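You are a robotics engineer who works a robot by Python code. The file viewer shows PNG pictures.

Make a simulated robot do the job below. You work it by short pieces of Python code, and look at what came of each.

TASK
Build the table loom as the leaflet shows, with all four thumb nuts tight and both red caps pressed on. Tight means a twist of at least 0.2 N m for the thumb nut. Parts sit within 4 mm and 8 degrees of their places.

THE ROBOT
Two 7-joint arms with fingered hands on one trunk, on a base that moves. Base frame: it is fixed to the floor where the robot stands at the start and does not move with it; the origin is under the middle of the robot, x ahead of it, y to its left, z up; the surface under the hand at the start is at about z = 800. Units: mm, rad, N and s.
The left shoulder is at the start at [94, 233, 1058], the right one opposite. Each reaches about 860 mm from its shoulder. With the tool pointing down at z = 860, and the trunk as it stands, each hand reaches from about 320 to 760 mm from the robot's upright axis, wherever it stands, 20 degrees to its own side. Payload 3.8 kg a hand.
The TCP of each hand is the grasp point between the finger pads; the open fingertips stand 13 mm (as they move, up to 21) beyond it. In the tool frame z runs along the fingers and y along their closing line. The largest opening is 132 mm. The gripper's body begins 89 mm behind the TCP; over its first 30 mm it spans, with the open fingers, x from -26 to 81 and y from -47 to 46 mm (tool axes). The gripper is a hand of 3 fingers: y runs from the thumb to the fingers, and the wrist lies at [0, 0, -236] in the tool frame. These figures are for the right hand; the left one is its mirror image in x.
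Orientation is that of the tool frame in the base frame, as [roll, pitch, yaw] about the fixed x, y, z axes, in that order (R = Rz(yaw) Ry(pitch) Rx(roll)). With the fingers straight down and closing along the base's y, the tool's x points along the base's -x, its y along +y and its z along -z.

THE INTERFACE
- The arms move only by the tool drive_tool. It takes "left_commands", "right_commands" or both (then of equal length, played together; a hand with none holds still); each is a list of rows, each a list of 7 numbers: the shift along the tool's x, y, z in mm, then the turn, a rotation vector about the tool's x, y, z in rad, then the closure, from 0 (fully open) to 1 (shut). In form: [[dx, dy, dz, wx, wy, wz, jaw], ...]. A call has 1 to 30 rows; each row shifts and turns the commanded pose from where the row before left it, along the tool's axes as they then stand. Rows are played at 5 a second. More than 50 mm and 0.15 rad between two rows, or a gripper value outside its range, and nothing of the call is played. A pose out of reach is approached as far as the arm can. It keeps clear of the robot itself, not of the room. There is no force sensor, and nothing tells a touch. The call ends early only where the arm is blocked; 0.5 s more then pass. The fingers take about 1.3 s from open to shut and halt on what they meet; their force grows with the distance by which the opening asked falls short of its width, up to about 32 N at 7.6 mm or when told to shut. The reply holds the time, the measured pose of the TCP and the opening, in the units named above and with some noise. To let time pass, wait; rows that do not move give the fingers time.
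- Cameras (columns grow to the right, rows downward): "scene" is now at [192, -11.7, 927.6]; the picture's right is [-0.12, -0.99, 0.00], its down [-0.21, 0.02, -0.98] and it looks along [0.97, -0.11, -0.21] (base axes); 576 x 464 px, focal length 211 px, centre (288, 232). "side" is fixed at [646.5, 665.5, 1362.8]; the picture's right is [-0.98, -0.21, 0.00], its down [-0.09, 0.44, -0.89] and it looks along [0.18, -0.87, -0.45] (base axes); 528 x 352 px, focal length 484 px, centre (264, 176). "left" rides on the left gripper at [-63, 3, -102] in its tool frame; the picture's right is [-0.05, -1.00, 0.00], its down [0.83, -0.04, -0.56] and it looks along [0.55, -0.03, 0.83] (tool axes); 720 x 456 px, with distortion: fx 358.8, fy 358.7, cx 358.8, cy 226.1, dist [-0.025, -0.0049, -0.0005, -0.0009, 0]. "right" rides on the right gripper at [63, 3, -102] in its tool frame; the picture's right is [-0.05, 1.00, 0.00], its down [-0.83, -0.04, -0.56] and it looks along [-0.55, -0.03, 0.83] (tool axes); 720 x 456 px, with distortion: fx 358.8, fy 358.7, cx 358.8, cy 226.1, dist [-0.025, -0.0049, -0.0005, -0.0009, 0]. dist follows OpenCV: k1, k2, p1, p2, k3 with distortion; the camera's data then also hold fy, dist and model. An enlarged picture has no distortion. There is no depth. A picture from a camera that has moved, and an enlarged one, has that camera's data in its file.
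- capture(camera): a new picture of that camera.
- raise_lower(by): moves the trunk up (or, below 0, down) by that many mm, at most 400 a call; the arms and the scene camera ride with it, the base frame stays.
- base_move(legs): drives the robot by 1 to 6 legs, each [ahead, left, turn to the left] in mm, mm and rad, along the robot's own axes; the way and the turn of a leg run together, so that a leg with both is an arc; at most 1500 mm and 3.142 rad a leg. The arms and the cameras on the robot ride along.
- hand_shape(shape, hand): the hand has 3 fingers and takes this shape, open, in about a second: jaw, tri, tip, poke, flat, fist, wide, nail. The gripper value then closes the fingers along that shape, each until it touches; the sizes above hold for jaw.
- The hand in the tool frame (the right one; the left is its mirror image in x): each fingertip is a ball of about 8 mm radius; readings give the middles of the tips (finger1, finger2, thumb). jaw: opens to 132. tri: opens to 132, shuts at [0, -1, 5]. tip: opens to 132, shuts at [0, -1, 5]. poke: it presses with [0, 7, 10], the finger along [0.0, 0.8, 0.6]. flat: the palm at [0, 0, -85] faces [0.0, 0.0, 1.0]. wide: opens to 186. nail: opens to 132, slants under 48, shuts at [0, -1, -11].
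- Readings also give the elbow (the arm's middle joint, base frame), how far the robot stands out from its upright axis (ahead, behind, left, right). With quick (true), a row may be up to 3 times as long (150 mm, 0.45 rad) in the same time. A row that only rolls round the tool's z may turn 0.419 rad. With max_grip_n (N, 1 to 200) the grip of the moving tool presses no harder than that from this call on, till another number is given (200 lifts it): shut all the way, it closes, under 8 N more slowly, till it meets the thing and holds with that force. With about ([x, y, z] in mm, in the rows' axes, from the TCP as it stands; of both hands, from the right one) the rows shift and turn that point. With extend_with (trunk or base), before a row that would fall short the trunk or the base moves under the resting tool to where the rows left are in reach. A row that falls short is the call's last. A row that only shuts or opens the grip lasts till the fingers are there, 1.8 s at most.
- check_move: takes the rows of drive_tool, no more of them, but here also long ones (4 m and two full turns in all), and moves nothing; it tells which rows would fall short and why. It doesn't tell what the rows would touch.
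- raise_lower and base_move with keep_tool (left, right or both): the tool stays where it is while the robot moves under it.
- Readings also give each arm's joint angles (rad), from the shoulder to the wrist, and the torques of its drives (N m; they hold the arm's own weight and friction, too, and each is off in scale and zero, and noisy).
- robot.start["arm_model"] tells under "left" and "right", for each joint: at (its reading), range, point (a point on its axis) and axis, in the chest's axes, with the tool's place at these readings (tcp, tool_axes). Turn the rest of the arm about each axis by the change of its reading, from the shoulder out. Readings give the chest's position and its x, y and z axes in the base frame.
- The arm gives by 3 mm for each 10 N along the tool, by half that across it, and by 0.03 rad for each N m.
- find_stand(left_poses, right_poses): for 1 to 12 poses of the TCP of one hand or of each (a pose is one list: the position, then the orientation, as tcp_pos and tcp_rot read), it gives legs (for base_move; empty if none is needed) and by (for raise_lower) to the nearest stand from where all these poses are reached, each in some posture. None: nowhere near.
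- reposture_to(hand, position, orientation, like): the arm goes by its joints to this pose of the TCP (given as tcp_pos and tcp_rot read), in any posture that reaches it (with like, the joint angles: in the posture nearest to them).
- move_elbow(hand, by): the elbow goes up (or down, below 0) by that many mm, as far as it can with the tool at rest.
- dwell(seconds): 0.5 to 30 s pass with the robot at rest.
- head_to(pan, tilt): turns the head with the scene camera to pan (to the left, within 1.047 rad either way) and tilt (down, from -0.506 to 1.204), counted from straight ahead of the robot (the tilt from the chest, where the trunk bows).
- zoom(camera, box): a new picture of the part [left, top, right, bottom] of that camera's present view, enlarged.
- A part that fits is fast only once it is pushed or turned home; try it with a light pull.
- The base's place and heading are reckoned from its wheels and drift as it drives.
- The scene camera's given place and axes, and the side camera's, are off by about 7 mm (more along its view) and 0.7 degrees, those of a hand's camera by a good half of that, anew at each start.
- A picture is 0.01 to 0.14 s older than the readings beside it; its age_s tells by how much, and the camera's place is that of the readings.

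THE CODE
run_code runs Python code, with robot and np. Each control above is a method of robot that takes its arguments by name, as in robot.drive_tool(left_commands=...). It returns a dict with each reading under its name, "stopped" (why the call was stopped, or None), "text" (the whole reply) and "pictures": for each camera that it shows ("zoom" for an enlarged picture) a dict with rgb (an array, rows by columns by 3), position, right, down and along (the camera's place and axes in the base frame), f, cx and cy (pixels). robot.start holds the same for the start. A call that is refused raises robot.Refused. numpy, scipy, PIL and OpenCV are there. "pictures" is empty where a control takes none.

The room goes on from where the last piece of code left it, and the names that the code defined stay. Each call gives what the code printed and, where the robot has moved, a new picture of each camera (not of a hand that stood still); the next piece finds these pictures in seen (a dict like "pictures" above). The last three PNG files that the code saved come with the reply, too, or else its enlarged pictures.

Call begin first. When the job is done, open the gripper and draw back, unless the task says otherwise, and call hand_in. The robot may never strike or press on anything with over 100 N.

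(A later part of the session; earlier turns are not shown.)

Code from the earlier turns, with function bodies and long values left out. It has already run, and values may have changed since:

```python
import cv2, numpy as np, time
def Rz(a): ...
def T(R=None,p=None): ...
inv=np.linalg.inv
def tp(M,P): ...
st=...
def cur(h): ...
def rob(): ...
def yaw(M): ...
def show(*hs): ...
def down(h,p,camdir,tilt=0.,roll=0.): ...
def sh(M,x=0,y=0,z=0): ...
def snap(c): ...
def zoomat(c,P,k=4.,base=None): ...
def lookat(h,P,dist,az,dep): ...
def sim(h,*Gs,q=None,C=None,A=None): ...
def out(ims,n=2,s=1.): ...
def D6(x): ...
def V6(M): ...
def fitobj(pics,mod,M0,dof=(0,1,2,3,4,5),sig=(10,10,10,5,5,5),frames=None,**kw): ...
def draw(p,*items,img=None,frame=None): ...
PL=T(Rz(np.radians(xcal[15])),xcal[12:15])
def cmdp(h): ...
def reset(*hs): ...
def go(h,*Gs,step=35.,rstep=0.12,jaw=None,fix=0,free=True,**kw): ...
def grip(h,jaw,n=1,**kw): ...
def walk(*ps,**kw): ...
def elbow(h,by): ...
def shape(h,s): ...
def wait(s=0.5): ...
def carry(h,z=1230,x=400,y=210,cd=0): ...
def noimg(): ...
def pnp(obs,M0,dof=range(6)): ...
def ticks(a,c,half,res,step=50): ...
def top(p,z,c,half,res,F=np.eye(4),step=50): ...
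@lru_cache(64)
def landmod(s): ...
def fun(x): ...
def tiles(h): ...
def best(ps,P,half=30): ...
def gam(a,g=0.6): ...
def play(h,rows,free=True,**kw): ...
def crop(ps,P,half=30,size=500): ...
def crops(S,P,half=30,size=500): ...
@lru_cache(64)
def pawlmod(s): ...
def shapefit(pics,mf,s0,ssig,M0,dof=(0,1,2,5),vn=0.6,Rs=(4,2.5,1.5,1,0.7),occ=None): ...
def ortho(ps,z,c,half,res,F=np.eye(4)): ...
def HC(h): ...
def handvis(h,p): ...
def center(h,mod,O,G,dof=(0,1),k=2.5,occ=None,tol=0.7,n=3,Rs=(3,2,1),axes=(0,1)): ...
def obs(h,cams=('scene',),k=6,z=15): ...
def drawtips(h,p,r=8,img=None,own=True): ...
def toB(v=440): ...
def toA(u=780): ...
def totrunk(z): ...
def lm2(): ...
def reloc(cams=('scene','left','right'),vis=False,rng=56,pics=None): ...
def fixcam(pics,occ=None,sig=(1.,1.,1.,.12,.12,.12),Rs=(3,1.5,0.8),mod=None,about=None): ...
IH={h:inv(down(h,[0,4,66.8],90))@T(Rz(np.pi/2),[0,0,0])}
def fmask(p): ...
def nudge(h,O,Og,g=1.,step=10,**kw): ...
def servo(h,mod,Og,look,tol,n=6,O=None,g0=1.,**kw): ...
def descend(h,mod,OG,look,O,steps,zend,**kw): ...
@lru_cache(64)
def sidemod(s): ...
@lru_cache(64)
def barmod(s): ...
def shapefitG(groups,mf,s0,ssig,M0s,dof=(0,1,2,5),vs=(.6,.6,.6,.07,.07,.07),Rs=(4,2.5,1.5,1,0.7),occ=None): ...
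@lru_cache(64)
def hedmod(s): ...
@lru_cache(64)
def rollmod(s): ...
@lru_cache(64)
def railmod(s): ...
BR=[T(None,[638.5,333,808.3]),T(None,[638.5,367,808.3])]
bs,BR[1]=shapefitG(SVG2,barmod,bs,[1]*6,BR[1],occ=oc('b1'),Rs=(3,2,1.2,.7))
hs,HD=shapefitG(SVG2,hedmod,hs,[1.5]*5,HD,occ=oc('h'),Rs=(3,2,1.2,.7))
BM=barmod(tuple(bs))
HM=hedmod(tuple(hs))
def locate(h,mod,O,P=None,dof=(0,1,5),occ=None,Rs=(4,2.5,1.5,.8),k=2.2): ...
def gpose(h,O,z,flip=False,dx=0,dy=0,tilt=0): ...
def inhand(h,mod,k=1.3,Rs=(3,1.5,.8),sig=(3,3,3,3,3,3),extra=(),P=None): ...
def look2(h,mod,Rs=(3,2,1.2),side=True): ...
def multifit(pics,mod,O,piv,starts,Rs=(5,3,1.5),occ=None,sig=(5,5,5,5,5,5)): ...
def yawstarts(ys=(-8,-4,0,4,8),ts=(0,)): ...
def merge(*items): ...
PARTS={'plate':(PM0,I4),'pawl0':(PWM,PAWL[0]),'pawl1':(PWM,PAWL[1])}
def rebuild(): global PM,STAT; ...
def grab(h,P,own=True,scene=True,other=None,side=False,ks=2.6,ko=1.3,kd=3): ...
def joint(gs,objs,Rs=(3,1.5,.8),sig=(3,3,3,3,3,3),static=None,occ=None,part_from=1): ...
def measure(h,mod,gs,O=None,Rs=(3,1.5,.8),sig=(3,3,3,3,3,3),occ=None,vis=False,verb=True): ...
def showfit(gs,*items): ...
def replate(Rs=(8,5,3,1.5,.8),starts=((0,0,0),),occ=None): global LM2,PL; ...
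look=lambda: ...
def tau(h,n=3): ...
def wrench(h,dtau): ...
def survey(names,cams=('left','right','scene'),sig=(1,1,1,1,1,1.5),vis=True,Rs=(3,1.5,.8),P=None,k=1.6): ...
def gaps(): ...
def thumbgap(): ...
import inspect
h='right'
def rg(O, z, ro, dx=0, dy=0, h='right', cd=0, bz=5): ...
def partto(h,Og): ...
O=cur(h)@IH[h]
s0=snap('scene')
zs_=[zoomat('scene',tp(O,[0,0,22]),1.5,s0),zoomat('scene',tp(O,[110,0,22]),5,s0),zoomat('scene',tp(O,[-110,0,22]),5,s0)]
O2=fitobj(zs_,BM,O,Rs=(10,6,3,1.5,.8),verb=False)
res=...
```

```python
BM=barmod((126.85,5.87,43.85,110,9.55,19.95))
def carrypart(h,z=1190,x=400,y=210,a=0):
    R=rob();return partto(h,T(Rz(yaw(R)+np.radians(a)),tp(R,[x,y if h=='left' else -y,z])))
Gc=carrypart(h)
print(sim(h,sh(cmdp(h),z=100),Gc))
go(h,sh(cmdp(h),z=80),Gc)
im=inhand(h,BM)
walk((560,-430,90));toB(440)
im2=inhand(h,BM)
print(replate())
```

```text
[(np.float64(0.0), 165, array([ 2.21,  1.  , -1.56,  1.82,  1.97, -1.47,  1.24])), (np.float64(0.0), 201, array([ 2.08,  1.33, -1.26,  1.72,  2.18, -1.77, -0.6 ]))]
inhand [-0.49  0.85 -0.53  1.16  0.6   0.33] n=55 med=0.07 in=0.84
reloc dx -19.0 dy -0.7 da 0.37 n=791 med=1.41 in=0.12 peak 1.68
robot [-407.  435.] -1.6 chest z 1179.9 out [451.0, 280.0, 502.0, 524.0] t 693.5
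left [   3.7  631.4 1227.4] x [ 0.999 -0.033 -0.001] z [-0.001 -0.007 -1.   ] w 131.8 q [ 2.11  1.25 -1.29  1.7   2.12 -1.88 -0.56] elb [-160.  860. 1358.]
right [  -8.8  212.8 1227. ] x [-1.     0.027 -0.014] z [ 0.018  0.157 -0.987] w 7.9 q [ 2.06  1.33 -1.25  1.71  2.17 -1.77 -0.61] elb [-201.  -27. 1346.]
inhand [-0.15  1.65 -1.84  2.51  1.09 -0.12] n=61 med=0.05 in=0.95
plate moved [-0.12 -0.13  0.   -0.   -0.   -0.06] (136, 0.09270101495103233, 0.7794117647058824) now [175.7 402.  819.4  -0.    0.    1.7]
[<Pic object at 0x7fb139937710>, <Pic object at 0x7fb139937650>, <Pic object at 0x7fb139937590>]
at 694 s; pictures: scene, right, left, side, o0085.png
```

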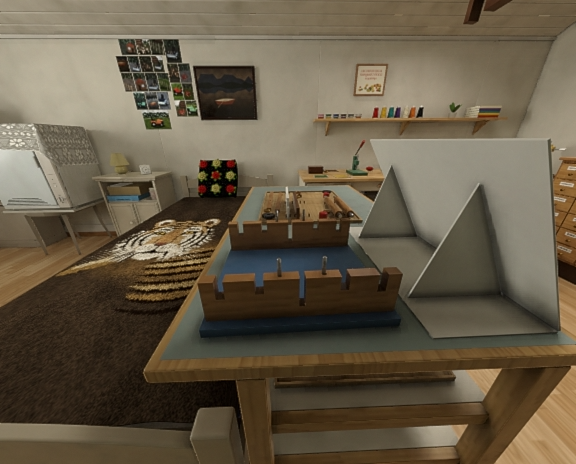

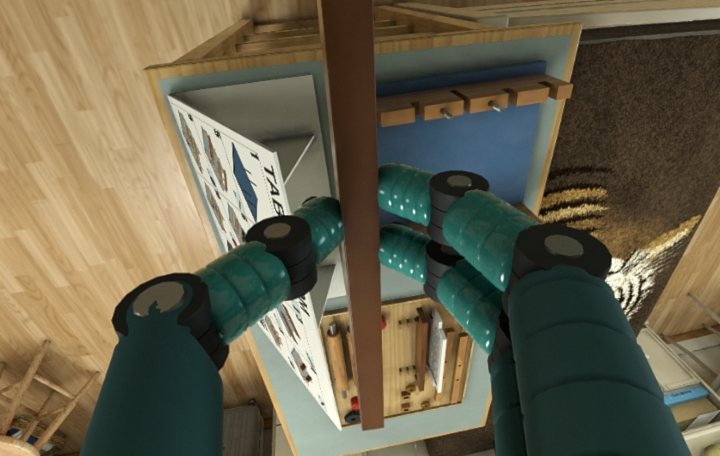

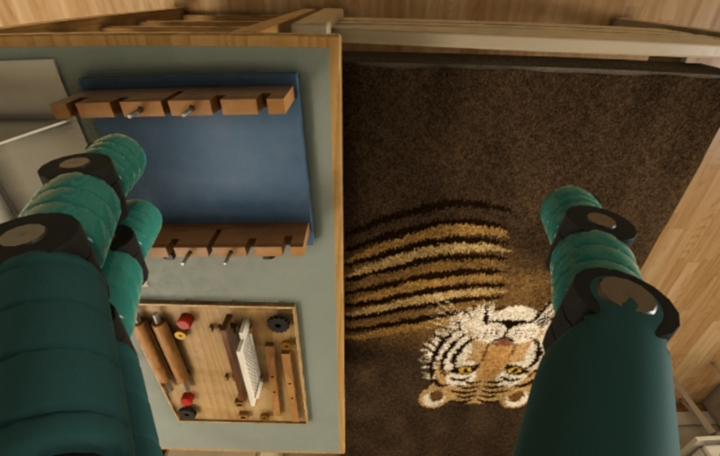

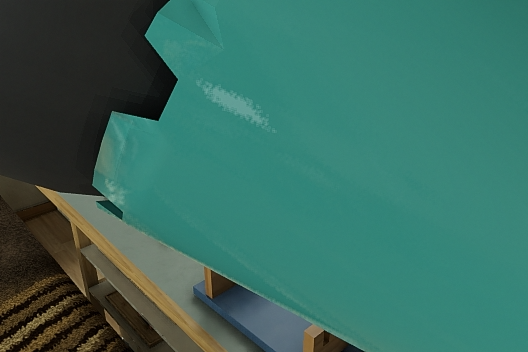

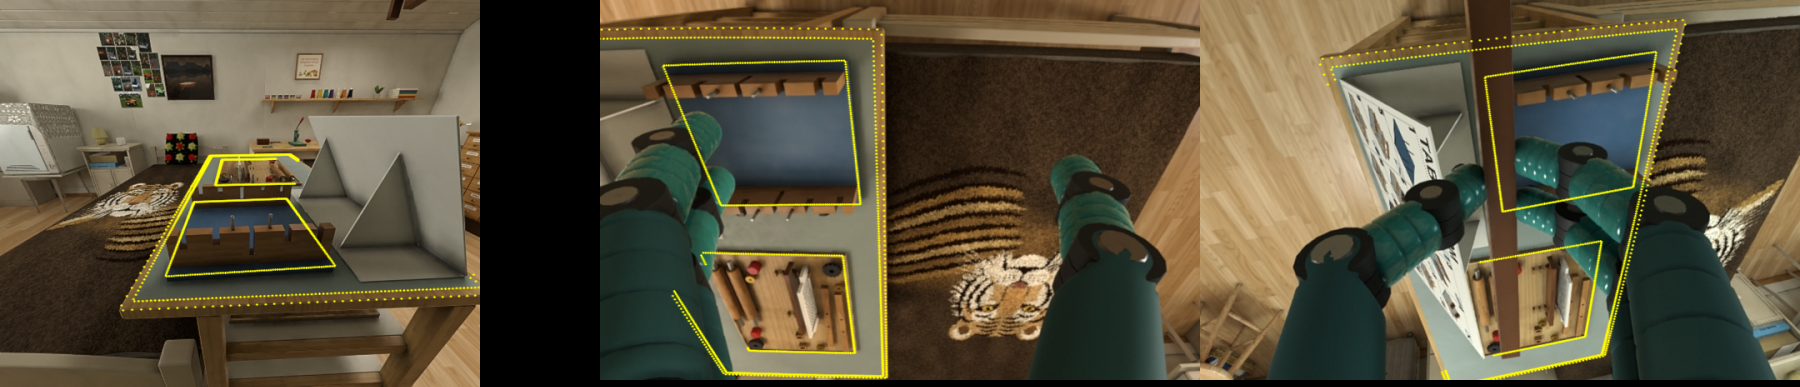

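```python
walk((-315,470,0));reloc(rng=16);show()
im=inhand(h,BM)
def slotpose(y,z):
    a=tp(PARTS['sideF'][1],[-y,0,0]);b=tp(PARTS['sideN'][1],[-y,0,0])
    return T(Rz(np.arctan2(*(a-b)[1::-1])),[(a[0]+b[0])/2,(a[1]+b[1])/2,z])
S1=slotpose(-62,26);print(V6(S1).round(2),V6(slotpose(62,26)).round(2))
OG=PL@S1
print(sim(h,partto(h,T(Rz(0),[130,340,1150])),partto(h,sh(OG,z=120)),partto(h,OG)))
```

```text
reloc dx 2.4 dy 1.1 da -0.17 n=668 med=0.67 in=0.26 peak 1.25
robot [-316.  464.] -0.0 chest z 1180.5 out [450.0, 280.0, 502.0, 524.0] t 695.3
left [  85.   673.  1228.1] x [ 1.    -0.004  0.   ] z [-0.    -0.006 -1.   ] w 131.8 q [ 2.11  1.25 -1.29  1.7   2.12 -1.88 -0.56] elb [ -86.  897. 1357.]
right [  86.7  255.2 1227.2] x [-1.    -0.002 -0.015] z [ 0.014  0.159 -0.987] w 7.9 q [ 2.06  1.33 -1.25  1.71  2.17 -1.77 -0.61] elb [ -98.    8. 1348.]
inhand [ 0.01  0.08 -0.54  0.09 -0.97 -0.08] n=59 med=0.04 in=0.98
[ -0.09 -62.02  26.     0.     0.     0.37] [-0.25 61.98 26.    0.    0.    0.37]
[(np.float64(0.0), 126, array([ 2.07,  1.05, -1.32,  1.6 ,  2.06, -1.69, -0.5 ])), (np.float64(0.1), 82, array([ 1.78,  0.96, -1.45,  1.64,  1.81, -1.38, -0.58])), (np.float64(0.0), 31, array([ 1.6 ,  0.88, -1.55,  1.62,  1.65, -1.19, -0.56]))]
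at 695 s; pictures: scene, right, left, side, 1553_zoom.png
```

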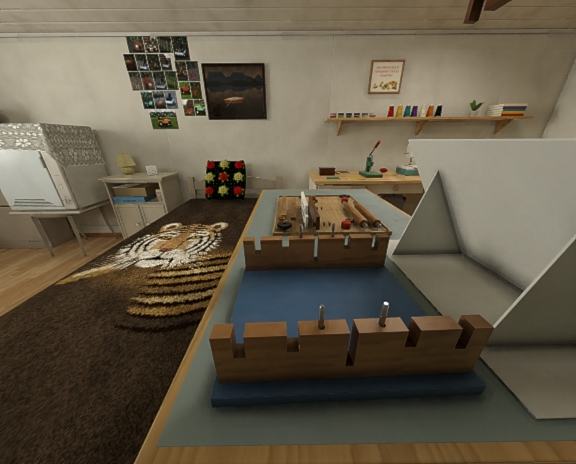

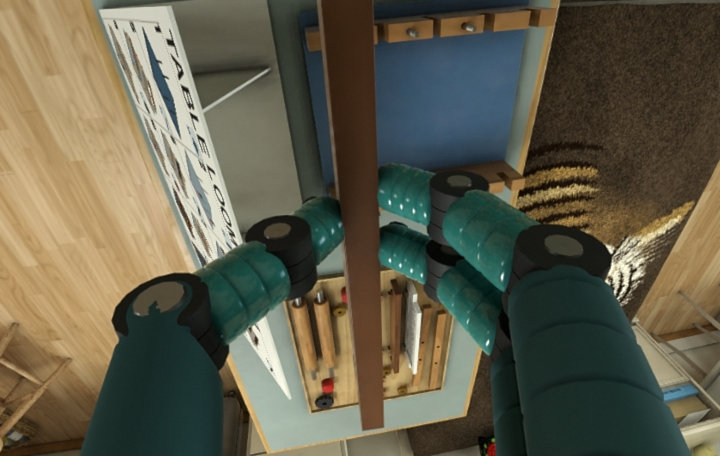

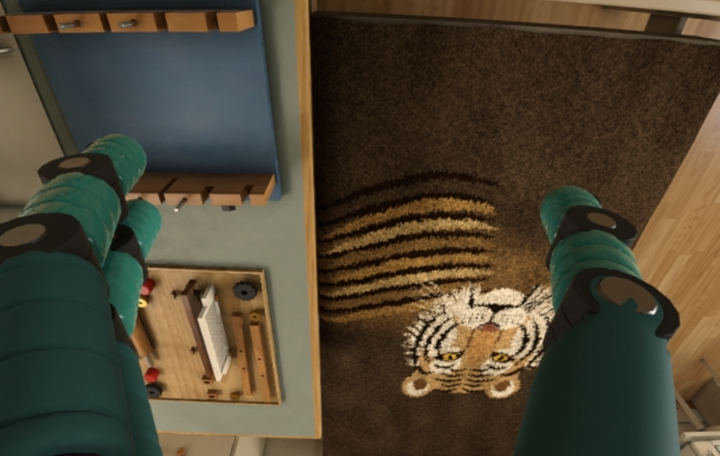

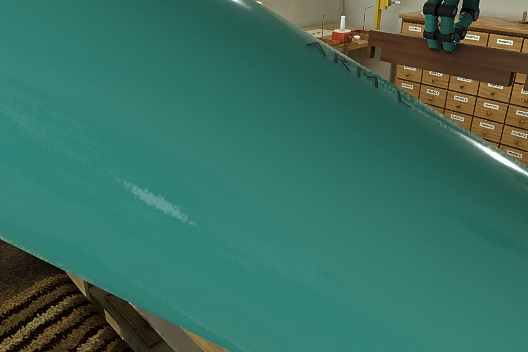

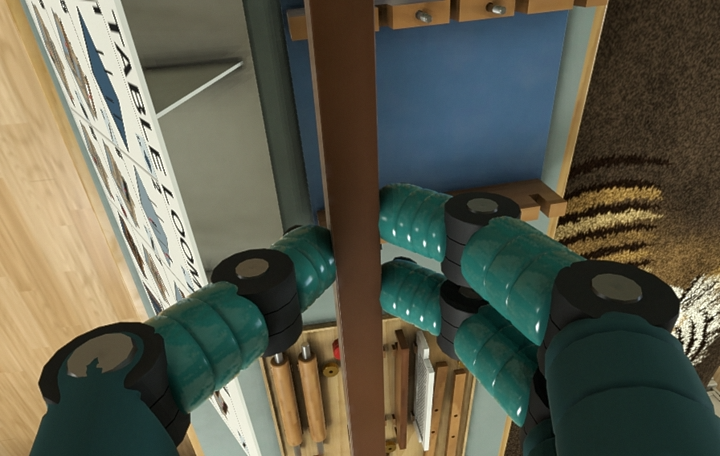

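```python
go(h,partto(h,T(Rz(0),[130,340,1150])),partto(h,sh(OG,z=120)))
elbow(h,45)
print(sim(h,partto(h,OG)))
for az,dep,d in ((-90,40,270),(-60,40,280),(-45,45,280),(-70,50,280)):
    G=lookat('left',tp(OG,[0,0,50]),d,az,dep);print(az,dep,G[:3,3].round(0),G[:3,2].round(2),sim('left',G))
print(snap('side').pose()[:3,3])
noimg()
```

```text
[(np.float64(0.0), 54, array([ 1.81,  0.86, -1.84,  1.62,  1.83, -0.99, -0.59]))]
-90 40 [173. 458. 988.] [ 0.   -0.28 -0.96] [(np.float64(0.1), 260, array([ 1.66,  0.7 , -1.26,  1.52,  1.74, -1.32, -1.99]))]
-60 40 [110. 446. 995.] [ 0.14 -0.24 -0.96] [(np.float64(0.1), 228, array([ 1.75,  0.77, -1.36,  1.89,  1.58, -1.22, -1.11]))]
-45 45 [  92.  419. 1005.] [ 0.14 -0.14 -0.98] [(np.float64(0.1), 185, array([ 1.86,  0.64, -1.4 ,  1.83,  1.62, -1.31, -0.76]))]
-70 50 [ 136.  438. 1015.] [ 0.04 -0.1  -0.99] [(np.float64(0.0), 218, array([ 1.81,  0.62, -1.33,  1.59,  1.73, -1.44, -1.45]))]
[-260.065  906.199 1363.968]
at 699 s; pictures: scene, right, side
```

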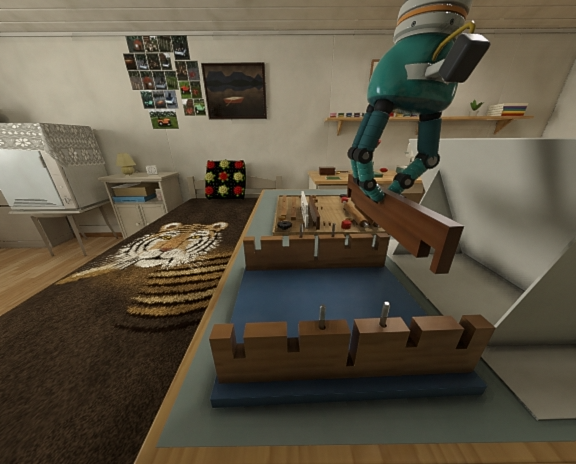

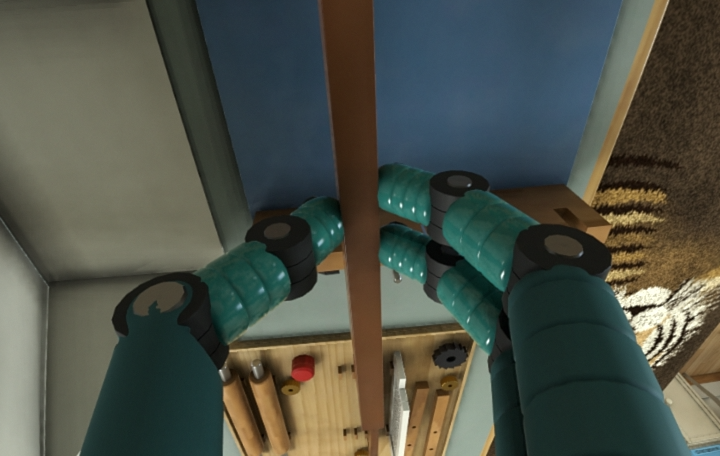

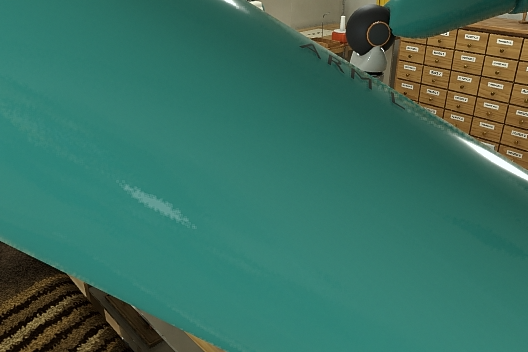

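```python
G=lookat('left',tp(OG,[0,0,50]),330,-85,33);print(G[:3,3].round(0),G[:3,2].round(2),sim('left',G))
go('left',sh(G,z=120,y=40),G)
go(h,partto(h,sh(OG,z=80)));wait()
def look(): return grab(h,tp(cur(h)@IH[h],[0,0,15]),other='left',ks=1.8)
gs=look();O=measure(h,BM,gs,Rs=(8,5,3,1.5,.8),vis=True);print(V6(inv(OG)@O).round(2));noimg()
```

```text
[ 155.  518. 1006.] [ 0.03 -0.4  -0.92] [(np.float64(0.1), 312, array([ 1.57,  0.97, -1.21,  1.76,  1.79, -1.21, -1.95]))]
(304, 0.10501348953500692, 0.7993421052631579) (2063, 0.14944078425935775, 0.711100339311682) 
 [[ 0.72 -0.66  0.85  0.03 -0.08  0.12]
 [-0.1   0.48 -0.05  0.07  0.05  0.06]
 [ 0.03  1.6   0.38 -0.06  0.04  0.01]] [0.073 0.086 0.068 0.142 0.035 0.034]
[ 1.97 -1.5  83.42 -1.5  -1.07 -0.29]
at 704 s; pictures: scene, right, left, side, o0087.png
```

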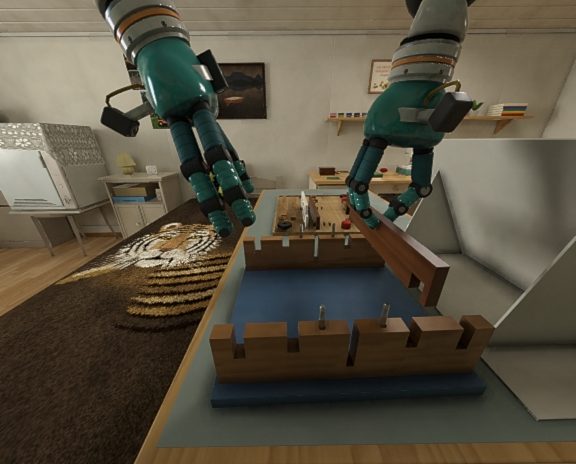

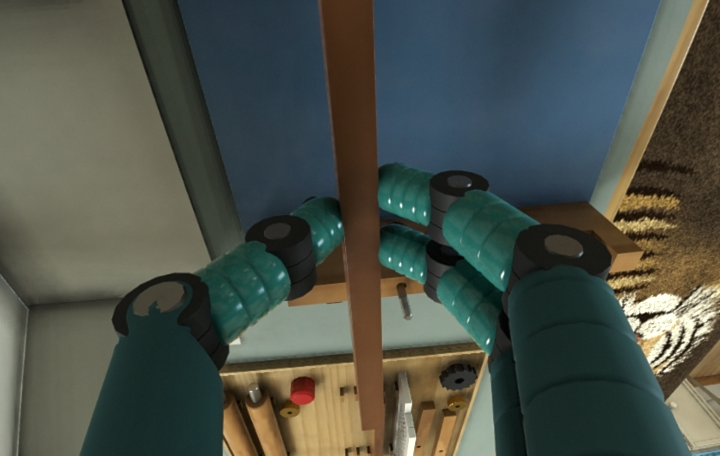

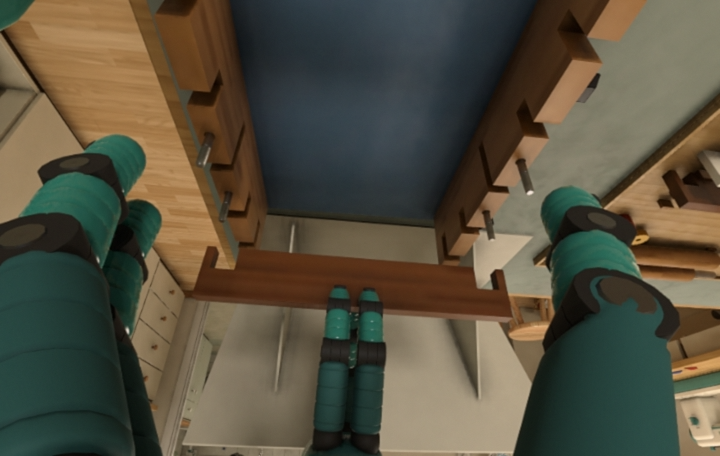

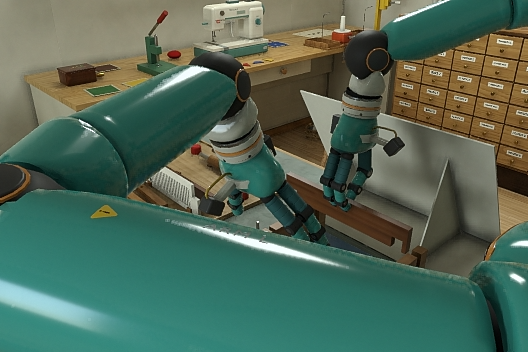

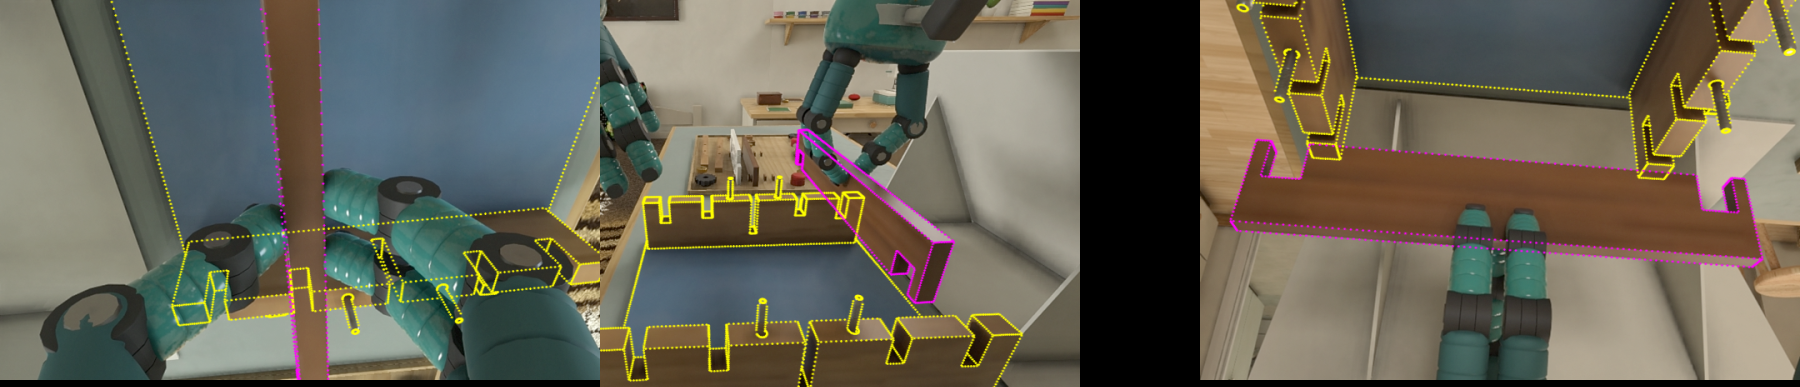

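```python
tol=np.array([.4,.35,1.2,.6,.35,.16])
O=servo(h,BM,sh(OG,z=48),look,tol,n=8,O=O)
IH0=IH[h].copy();gs=look();O=measure(h,BM,gs,vis=True);print(V6(inv(OG)@O).round(2));noimg()
```

```text
e [ 0.48 -0.17 -0.13 -0.02  0.23 -0.27] n=298 med=0.13 in=0.75
  e [ 0.46 -0.07  0.69 -0.09  0.25  0.24] n=297 med=0.12 in=0.77
  e [ 0.89 -0.04  0.46 -0.08 -0.25  0.25] n=299 med=0.13 in=0.76
  e [-0.01 -0.12  0.22 -0.09 -0.24 -0.27] n=297 med=0.14 in=0.76
  e [ 0.57 -0.11 -0.03 -0.04  0.26  0.24] n=301 med=0.12 in=0.75
  e [ 0.58 -0.74  0.11 -0.06 -0.24 -0.26] n=297 med=0.14 in=0.77
  e [-0.46  0.47  0.14  0.25  0.08  0.16] n=298 med=0.12 in=0.76
  e [-0.45  0.49  0.13  0.3   0.08  0.16] n=300 med=0.12 in=0.76
(299, 0.1258871494923484, 0.7692307692307693) (1992, 0.14181632227121216, 0.7359437751004017) 
 [[-0.07  0.5  -0.04  0.03 -0.01  0.12]
 [-0.03  0.44 -0.18  0.05  0.02  0.07]
 [-0.03  1.63  0.35 -0.07  0.06 -0.  ]] [0.076 0.077 0.076 0.141 0.039 0.032]
[-0.46  0.48 48.12  0.27  0.09  0.16]
at 713 s; pictures: scene, right, side, o0089.png
```

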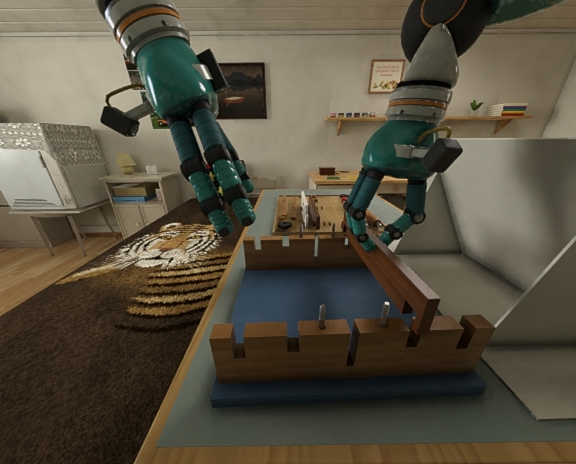

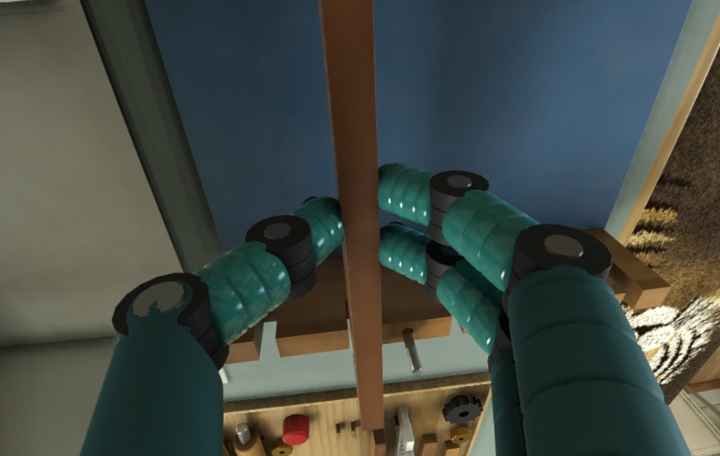

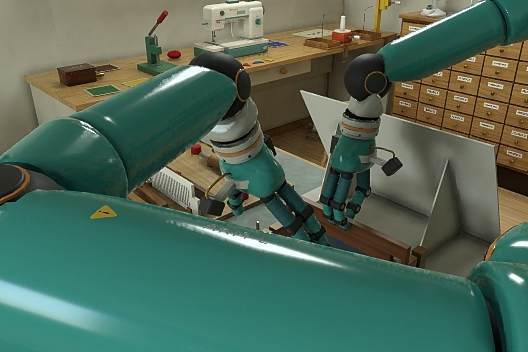

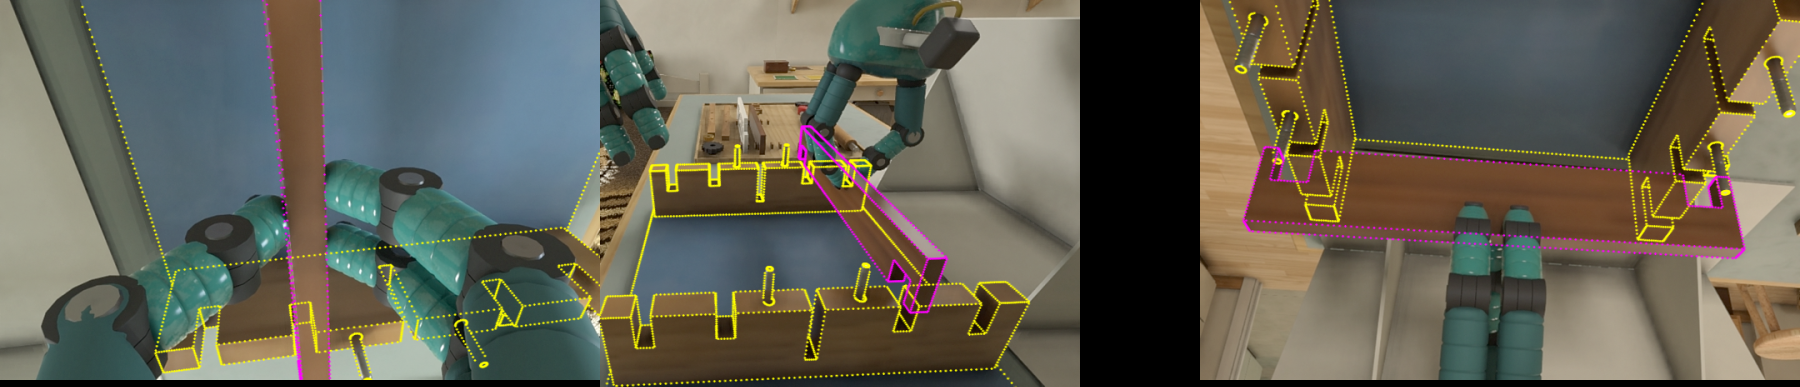

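```python
def servo2(h,mod,Og,look,okf,n=10,O=None,axes=(0,1,2,3,4,5),dead=None,**kw):
    for i in range(n):
        if O is None or i>0: wait();st.gs=look();O=measure(h,mod,st.gs,verb=False,**kw)
        e=V6(inv(Og)@O);print('  e',e.round(2),'in=%.2f'%st.q[2])
        if st.q[2]<0.5: print('poor fit');return O,False
        if okf(e): return O,True
        if i==n-1: break
        d=e.copy()
        for a in range(6):
            if a not in axes or (dead is not None and abs(d[a])<dead[a]): d[a]=0
        nudge(h,O,Og@D6(e-d),0.8 if np.abs(d[:3]).max()>1.5 else 0.6)
    return O,False
O,ok=servo2(h,BM,sh(OG,z=47),look,lambda e:abs(e[0])<.25 and abs(e[1])<.6 and abs(e[5])<.3,O=O,dead=[.1,.1,1.5,.5,.3,.1])
if ok:
    O=descend(h,BM,OG,look,O,[5,5,6,6],27)
noimg()
```

```text
e [-0.46  0.48  1.12  0.27  0.09  0.16] in=0.77
  e [0.56 0.46 0.82 0.27 0.09 0.16] in=0.77
  e [ 0.57  0.45  0.53  0.27  0.07 -0.34] in=0.76
  e [-0.44 -0.58  1.28  0.24  0.1  -0.34] in=0.75
  e [0.62 0.5  0.96 0.26 0.11 0.16] in=0.78
  e [-0.36  0.5   0.72  0.28  0.09  0.17] in=0.74
  e [-0.34  0.5   0.72  0.26  0.08  0.17] in=0.74
  e [-0.39 -1.11  0.67  0.25  0.11  0.15] in=0.81
  e [ 0.68 -0.21  1.32  0.3   0.12 -0.36] in=0.74
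  e [-0.31 -0.14  1.02  0.3   0.11 -0.35] in=0.75
at 722 s; pictures: scene, side
```

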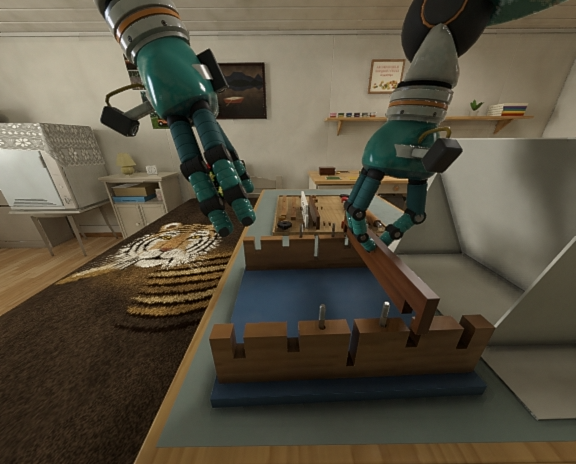

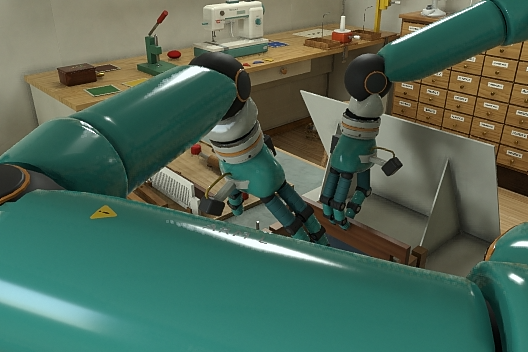

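```python
IH0=IH[h].copy()
O=descend(h,BM,OG,look,O,[5,5,6,6],27);noimg()
```

```text
e [-0.07 -0.38 43.44  0.28  0.13  0.15] slip [-0. -0.  0. -0. -0. -0.] in=0.80
  e [-0.82 -0.13 38.11  0.24 -0.04  0.23] slip [ 0.2 -0.1  0.1 -0.  -0.1  0.1] in=0.79
  e [-0.   -1.25 32.13  0.41  0.08  0.06] slip [ 0.   0.  -0.   0.1 -0.1 -0.1] in=0.78
  e [-0.81 -0.59 26.51  0.5   0.06  0.07] slip [ 0.1  0.   0.   0.2 -0.1 -0.1] in=0.83
at 726 s; pictures: scene, right, side
```

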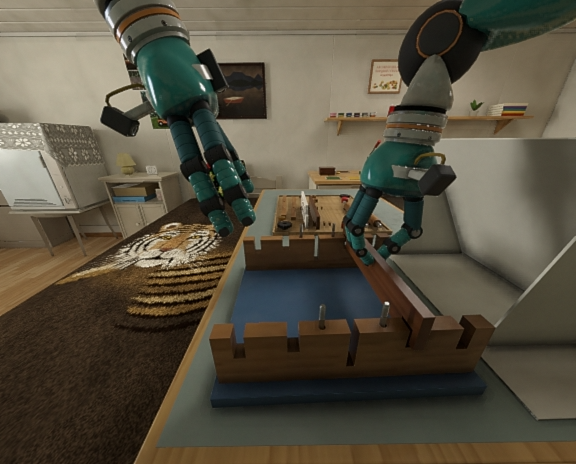

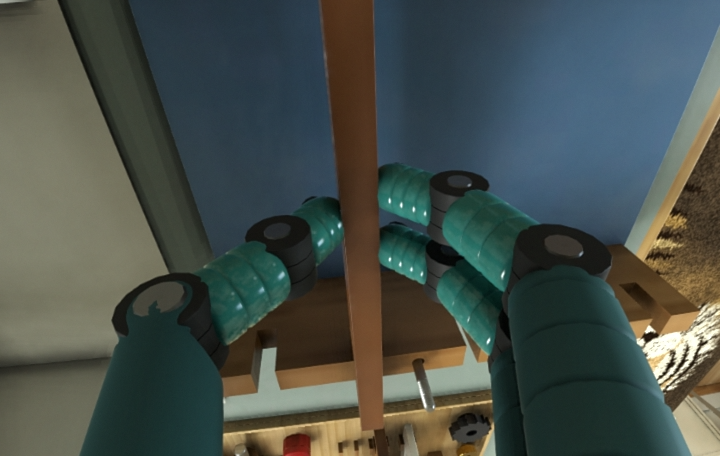

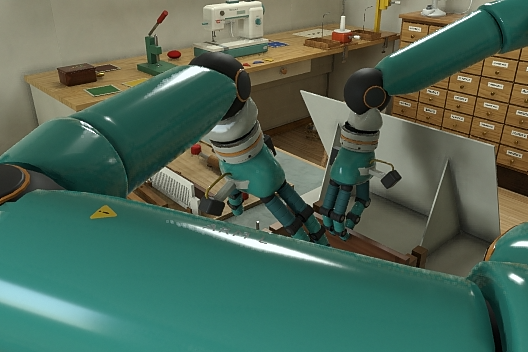

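```python
okf=lambda e:abs(e[1]-0.35*e[3])+abs(e[5])*2<.45 and abs(e[0])<.9
O,ok=servo2(h,BM,sh(OG,z=26.5),look,okf,O=O,dead=[.5,.1,1.5,.8,.4,.2],n=8)
if ok:
    O=descend(h,BM,OG,look,O,[3.5,3.5,4,5,5,4,3],0.3)
noimg()
```

```text
e [-0.81 -0.59  0.01  0.5   0.06  0.07] in=0.83
  e [ 0.15 -0.75  0.73  0.48  0.02  0.11] in=0.79
  e [0.23 0.49 0.5  0.49 0.06 0.07] in=0.77
  e [0.24 0.34 0.5  0.53 0.08 0.03] in=0.76
  e [ 0.49  0.4  23.76  0.59 -0.3   0.07] slip [ 0.2  0.1  0.1  0.3 -0.4 -0.1] in=0.78
  e [ 0.22  0.38 19.43  0.51  0.08  0.02] slip [ 0.1  0.1  0.1  0.2 -0.  -0.2] in=0.78
  e [ 0.25  0.42 16.15  0.49  0.07  0.02] slip [ 0.2  0.1  0.1  0.2 -0.1 -0.2] in=0.79
  e [ 0.31  0.36 10.16  0.45  0.14  0.02] slip [ 0.1  0.1  0.1  0.2  0.  -0.2] in=0.79
  e [0.31 0.33 4.95 0.28 0.11 0.  ] slip [ 0.1  0.1  0.2 -0.   0.1 -0.2] in=0.77
  e [ 0.32  0.29  0.66  0.37  0.06 -0.01] slip [ 0.1  0.1  0.3  0.1  0.  -0.2] in=0.77
at 735 s; pictures: scene, right, side
```

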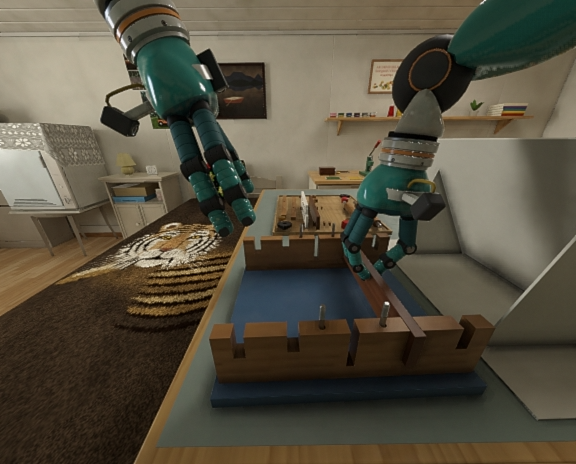

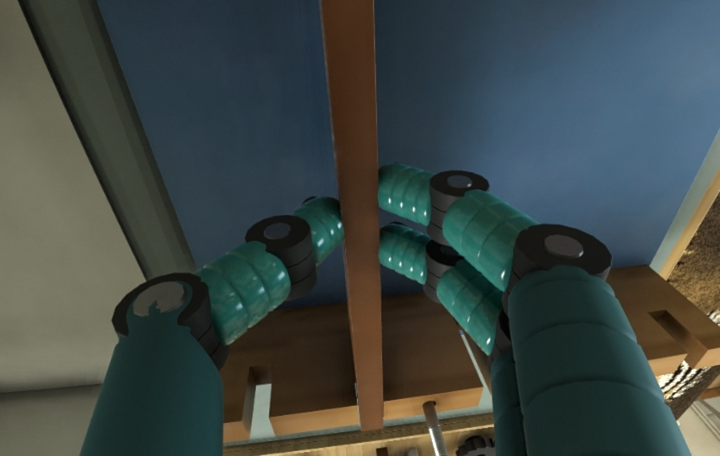

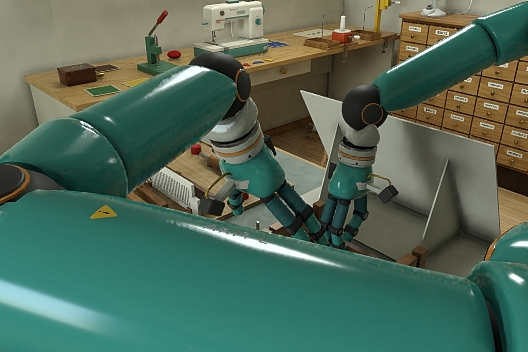

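```python
O=descend(h,BM,OG,look,O,[2],-1.5)
grip(h,0.86);grip(h,0.75)
go(h,sh(cmdp(h),z=50),free=False,step=15);wait()
gs=grab(h,tp(OG,[0,0,20]),other='left',ks=1.8)
O=joint(gs,[(BM,OG)])[0];print(V6(inv(OG)@O).round(2),st.q,st.qs);showfit(gs,(BM,O))
PARTS['bar1']=(BM,inv(PL)@O);rebuild()
noimg()
```

```text
e [ 0.42  0.21  0.39 -0.25 -0.06 -0.01] slip [ 0.3 -0.2  0.6 -0.6 -0.1 -0.2] in=0.73
[ 0.32  0.15  0.36 -0.18 -0.01 -0.02] (241, 0.1350230995703643, 0.7510373443983402) (2155, 0.13998798329996365, 0.7359628770301624)
at 740 s; pictures: scene, right, side, o0094.png
```

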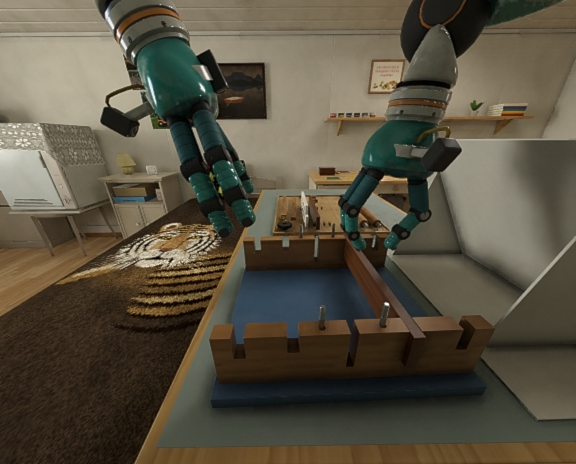

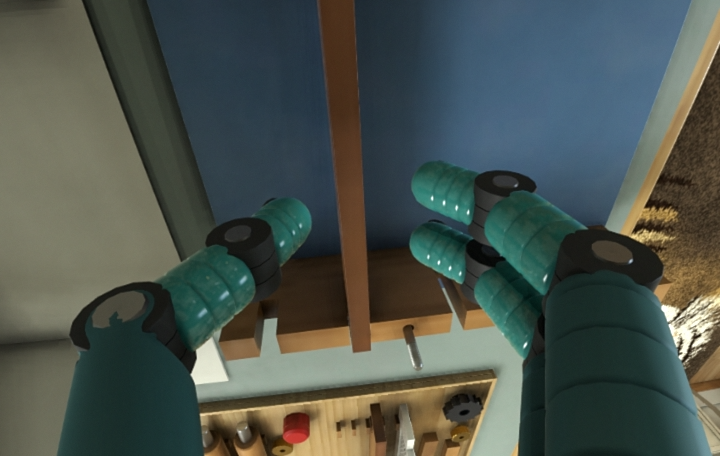

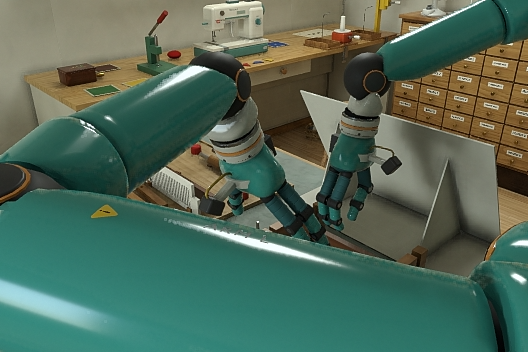

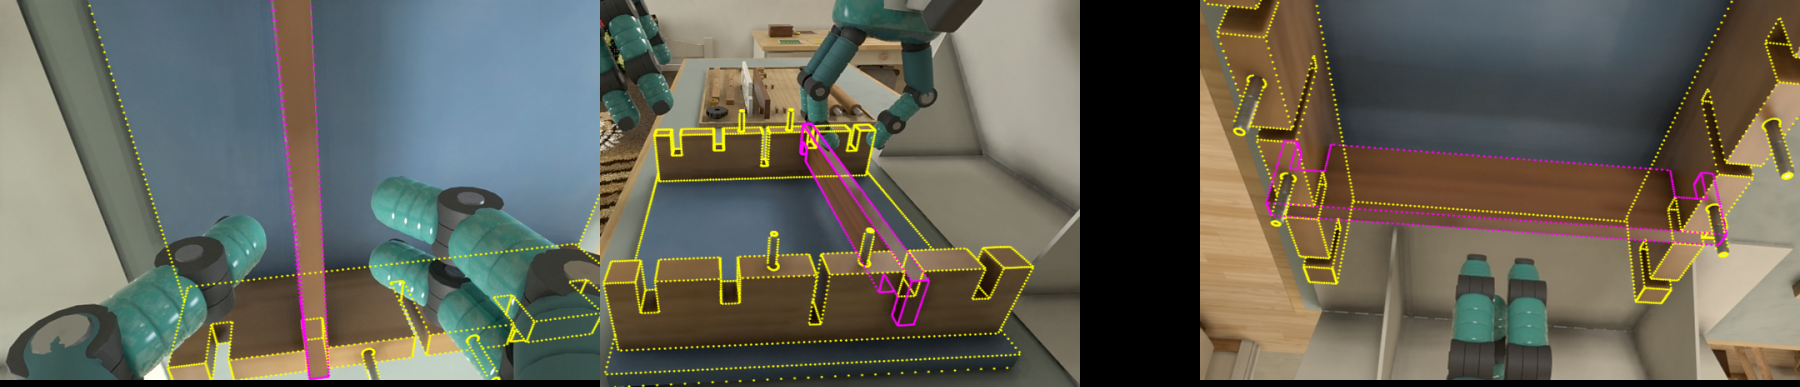

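```python
def hands_up():
    for hh in ('right','left'):
        c=cmdp(hh);Gc=carry(hh)
        if np.linalg.norm(c[:3,3]-Gc[:3,3])>30:
            mid=c.copy();mid[2,3]=max(c[2,3],1130)
            go(hh,mid,Gc)
def goA(u=560,v=-303):
    hands_up();walk((-430,rob()[1,3],0));toA(u);walk((u,v,90));reloc(rng=16);show()
goA()
oc=[(HM,HD)]
print(sim(h,down(h,[720,230,1100],45),rg(BR[1],140,30,dy=-20),rg(BR[1],30,30)))
go(h,down(h,[720,230,1100],45),rg(BR[1],140,30,dy=-20),jaw=0.83)
go(h,rg(BR[1],80,30,dy=-5));wait()
O,ps=locate(h,BM,BR[1],P=tp(BR[1],[20,0,43]),occ=oc,k=1.5)
O1=fitobj(ps,HM,O@inv(BR[1])@HD,dof=(0,1,5),occ=[(BM,O)],verb=False);print(V6(inv(O)@O1).round(2),st.q)
out([draw(ps[0],(BM,O),(HM,O1)),draw(ps[1],(BM,O),(HM,O1))],2);noimg()
```

```text
reloc dx 28.3 dy -15.7 da -1.51 n=595 med=1.34 in=0.19 peak 1.95
robot [ 555. -414.] 90.6 chest z 1179.9 out [455.0, 280.0, 500.0, 499.0] t 769.2
left [ 342.9  -19.3 1232.4] x [-0.014  1.     0.001] z [ 0.001  0.001 -1.   ] w 131.8 q [ 2.11  1.24 -1.26  1.69  2.11 -1.9  -0.55] elb [ 123. -188. 1360.]
right [ 762.5   -9.2 1231.3] x [ 0.009 -1.     0.002] z [ 0.001 -0.002 -1.   ] w 32.5 q [ 2.37  1.25 -1.66  1.68  2.22 -1.74 -0.67] elb [ 977. -204. 1399.]
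reloc dx -0.6 dy 1.4 da -0.22 n=501 med=0.61 in=0.32 peak 1.33
robot [ 561. -309.] 90.1 chest z 1181.0 out [454.0, 280.0, 500.0, 499.0] t 771.0
left [ 352.6   92.  1232.4] x [-0.005  1.     0.002] z [ 0.001  0.002 -1.   ] w 131.8 q [ 2.11  1.24 -1.26  1.69  2.11 -1.9  -0.55] elb [ 131.  -77. 1359.]
right [ 773.1   97.5 1231.1] x [ 0.001 -1.     0.001] z [ 0.002 -0.001 -1.   ] w 32.5 q [ 2.37  1.25 -1.66  1.68  2.22 -1.74 -0.67] elb [ 984.  -97. 1398.]
[(np.float64(0.1), 223, array([ 2.15,  0.88, -1.84,  1.29,  2.15, -1.45, -0.07])), (np.float64(0.0), 129, array([ 2.05,  0.54, -2.15,  1.29,  1.68, -0.71,  1.21])), (np.float64(0.0), 131, array([ 1.82,  0.39, -2.18,  1.03,  1.63, -0.61,  1.19]))]
locate [-0.48  0.33  0.    0.    0.   -0.1 ] n=149 med=0.12 in=0.77
[ 0.49 33.8   0.45  0.    0.    0.01] (132, 0.04548651927383838, 0.946969696969697)
at 776 s; pictures: scene, right, left, side, o0096.png, o0097.png
```

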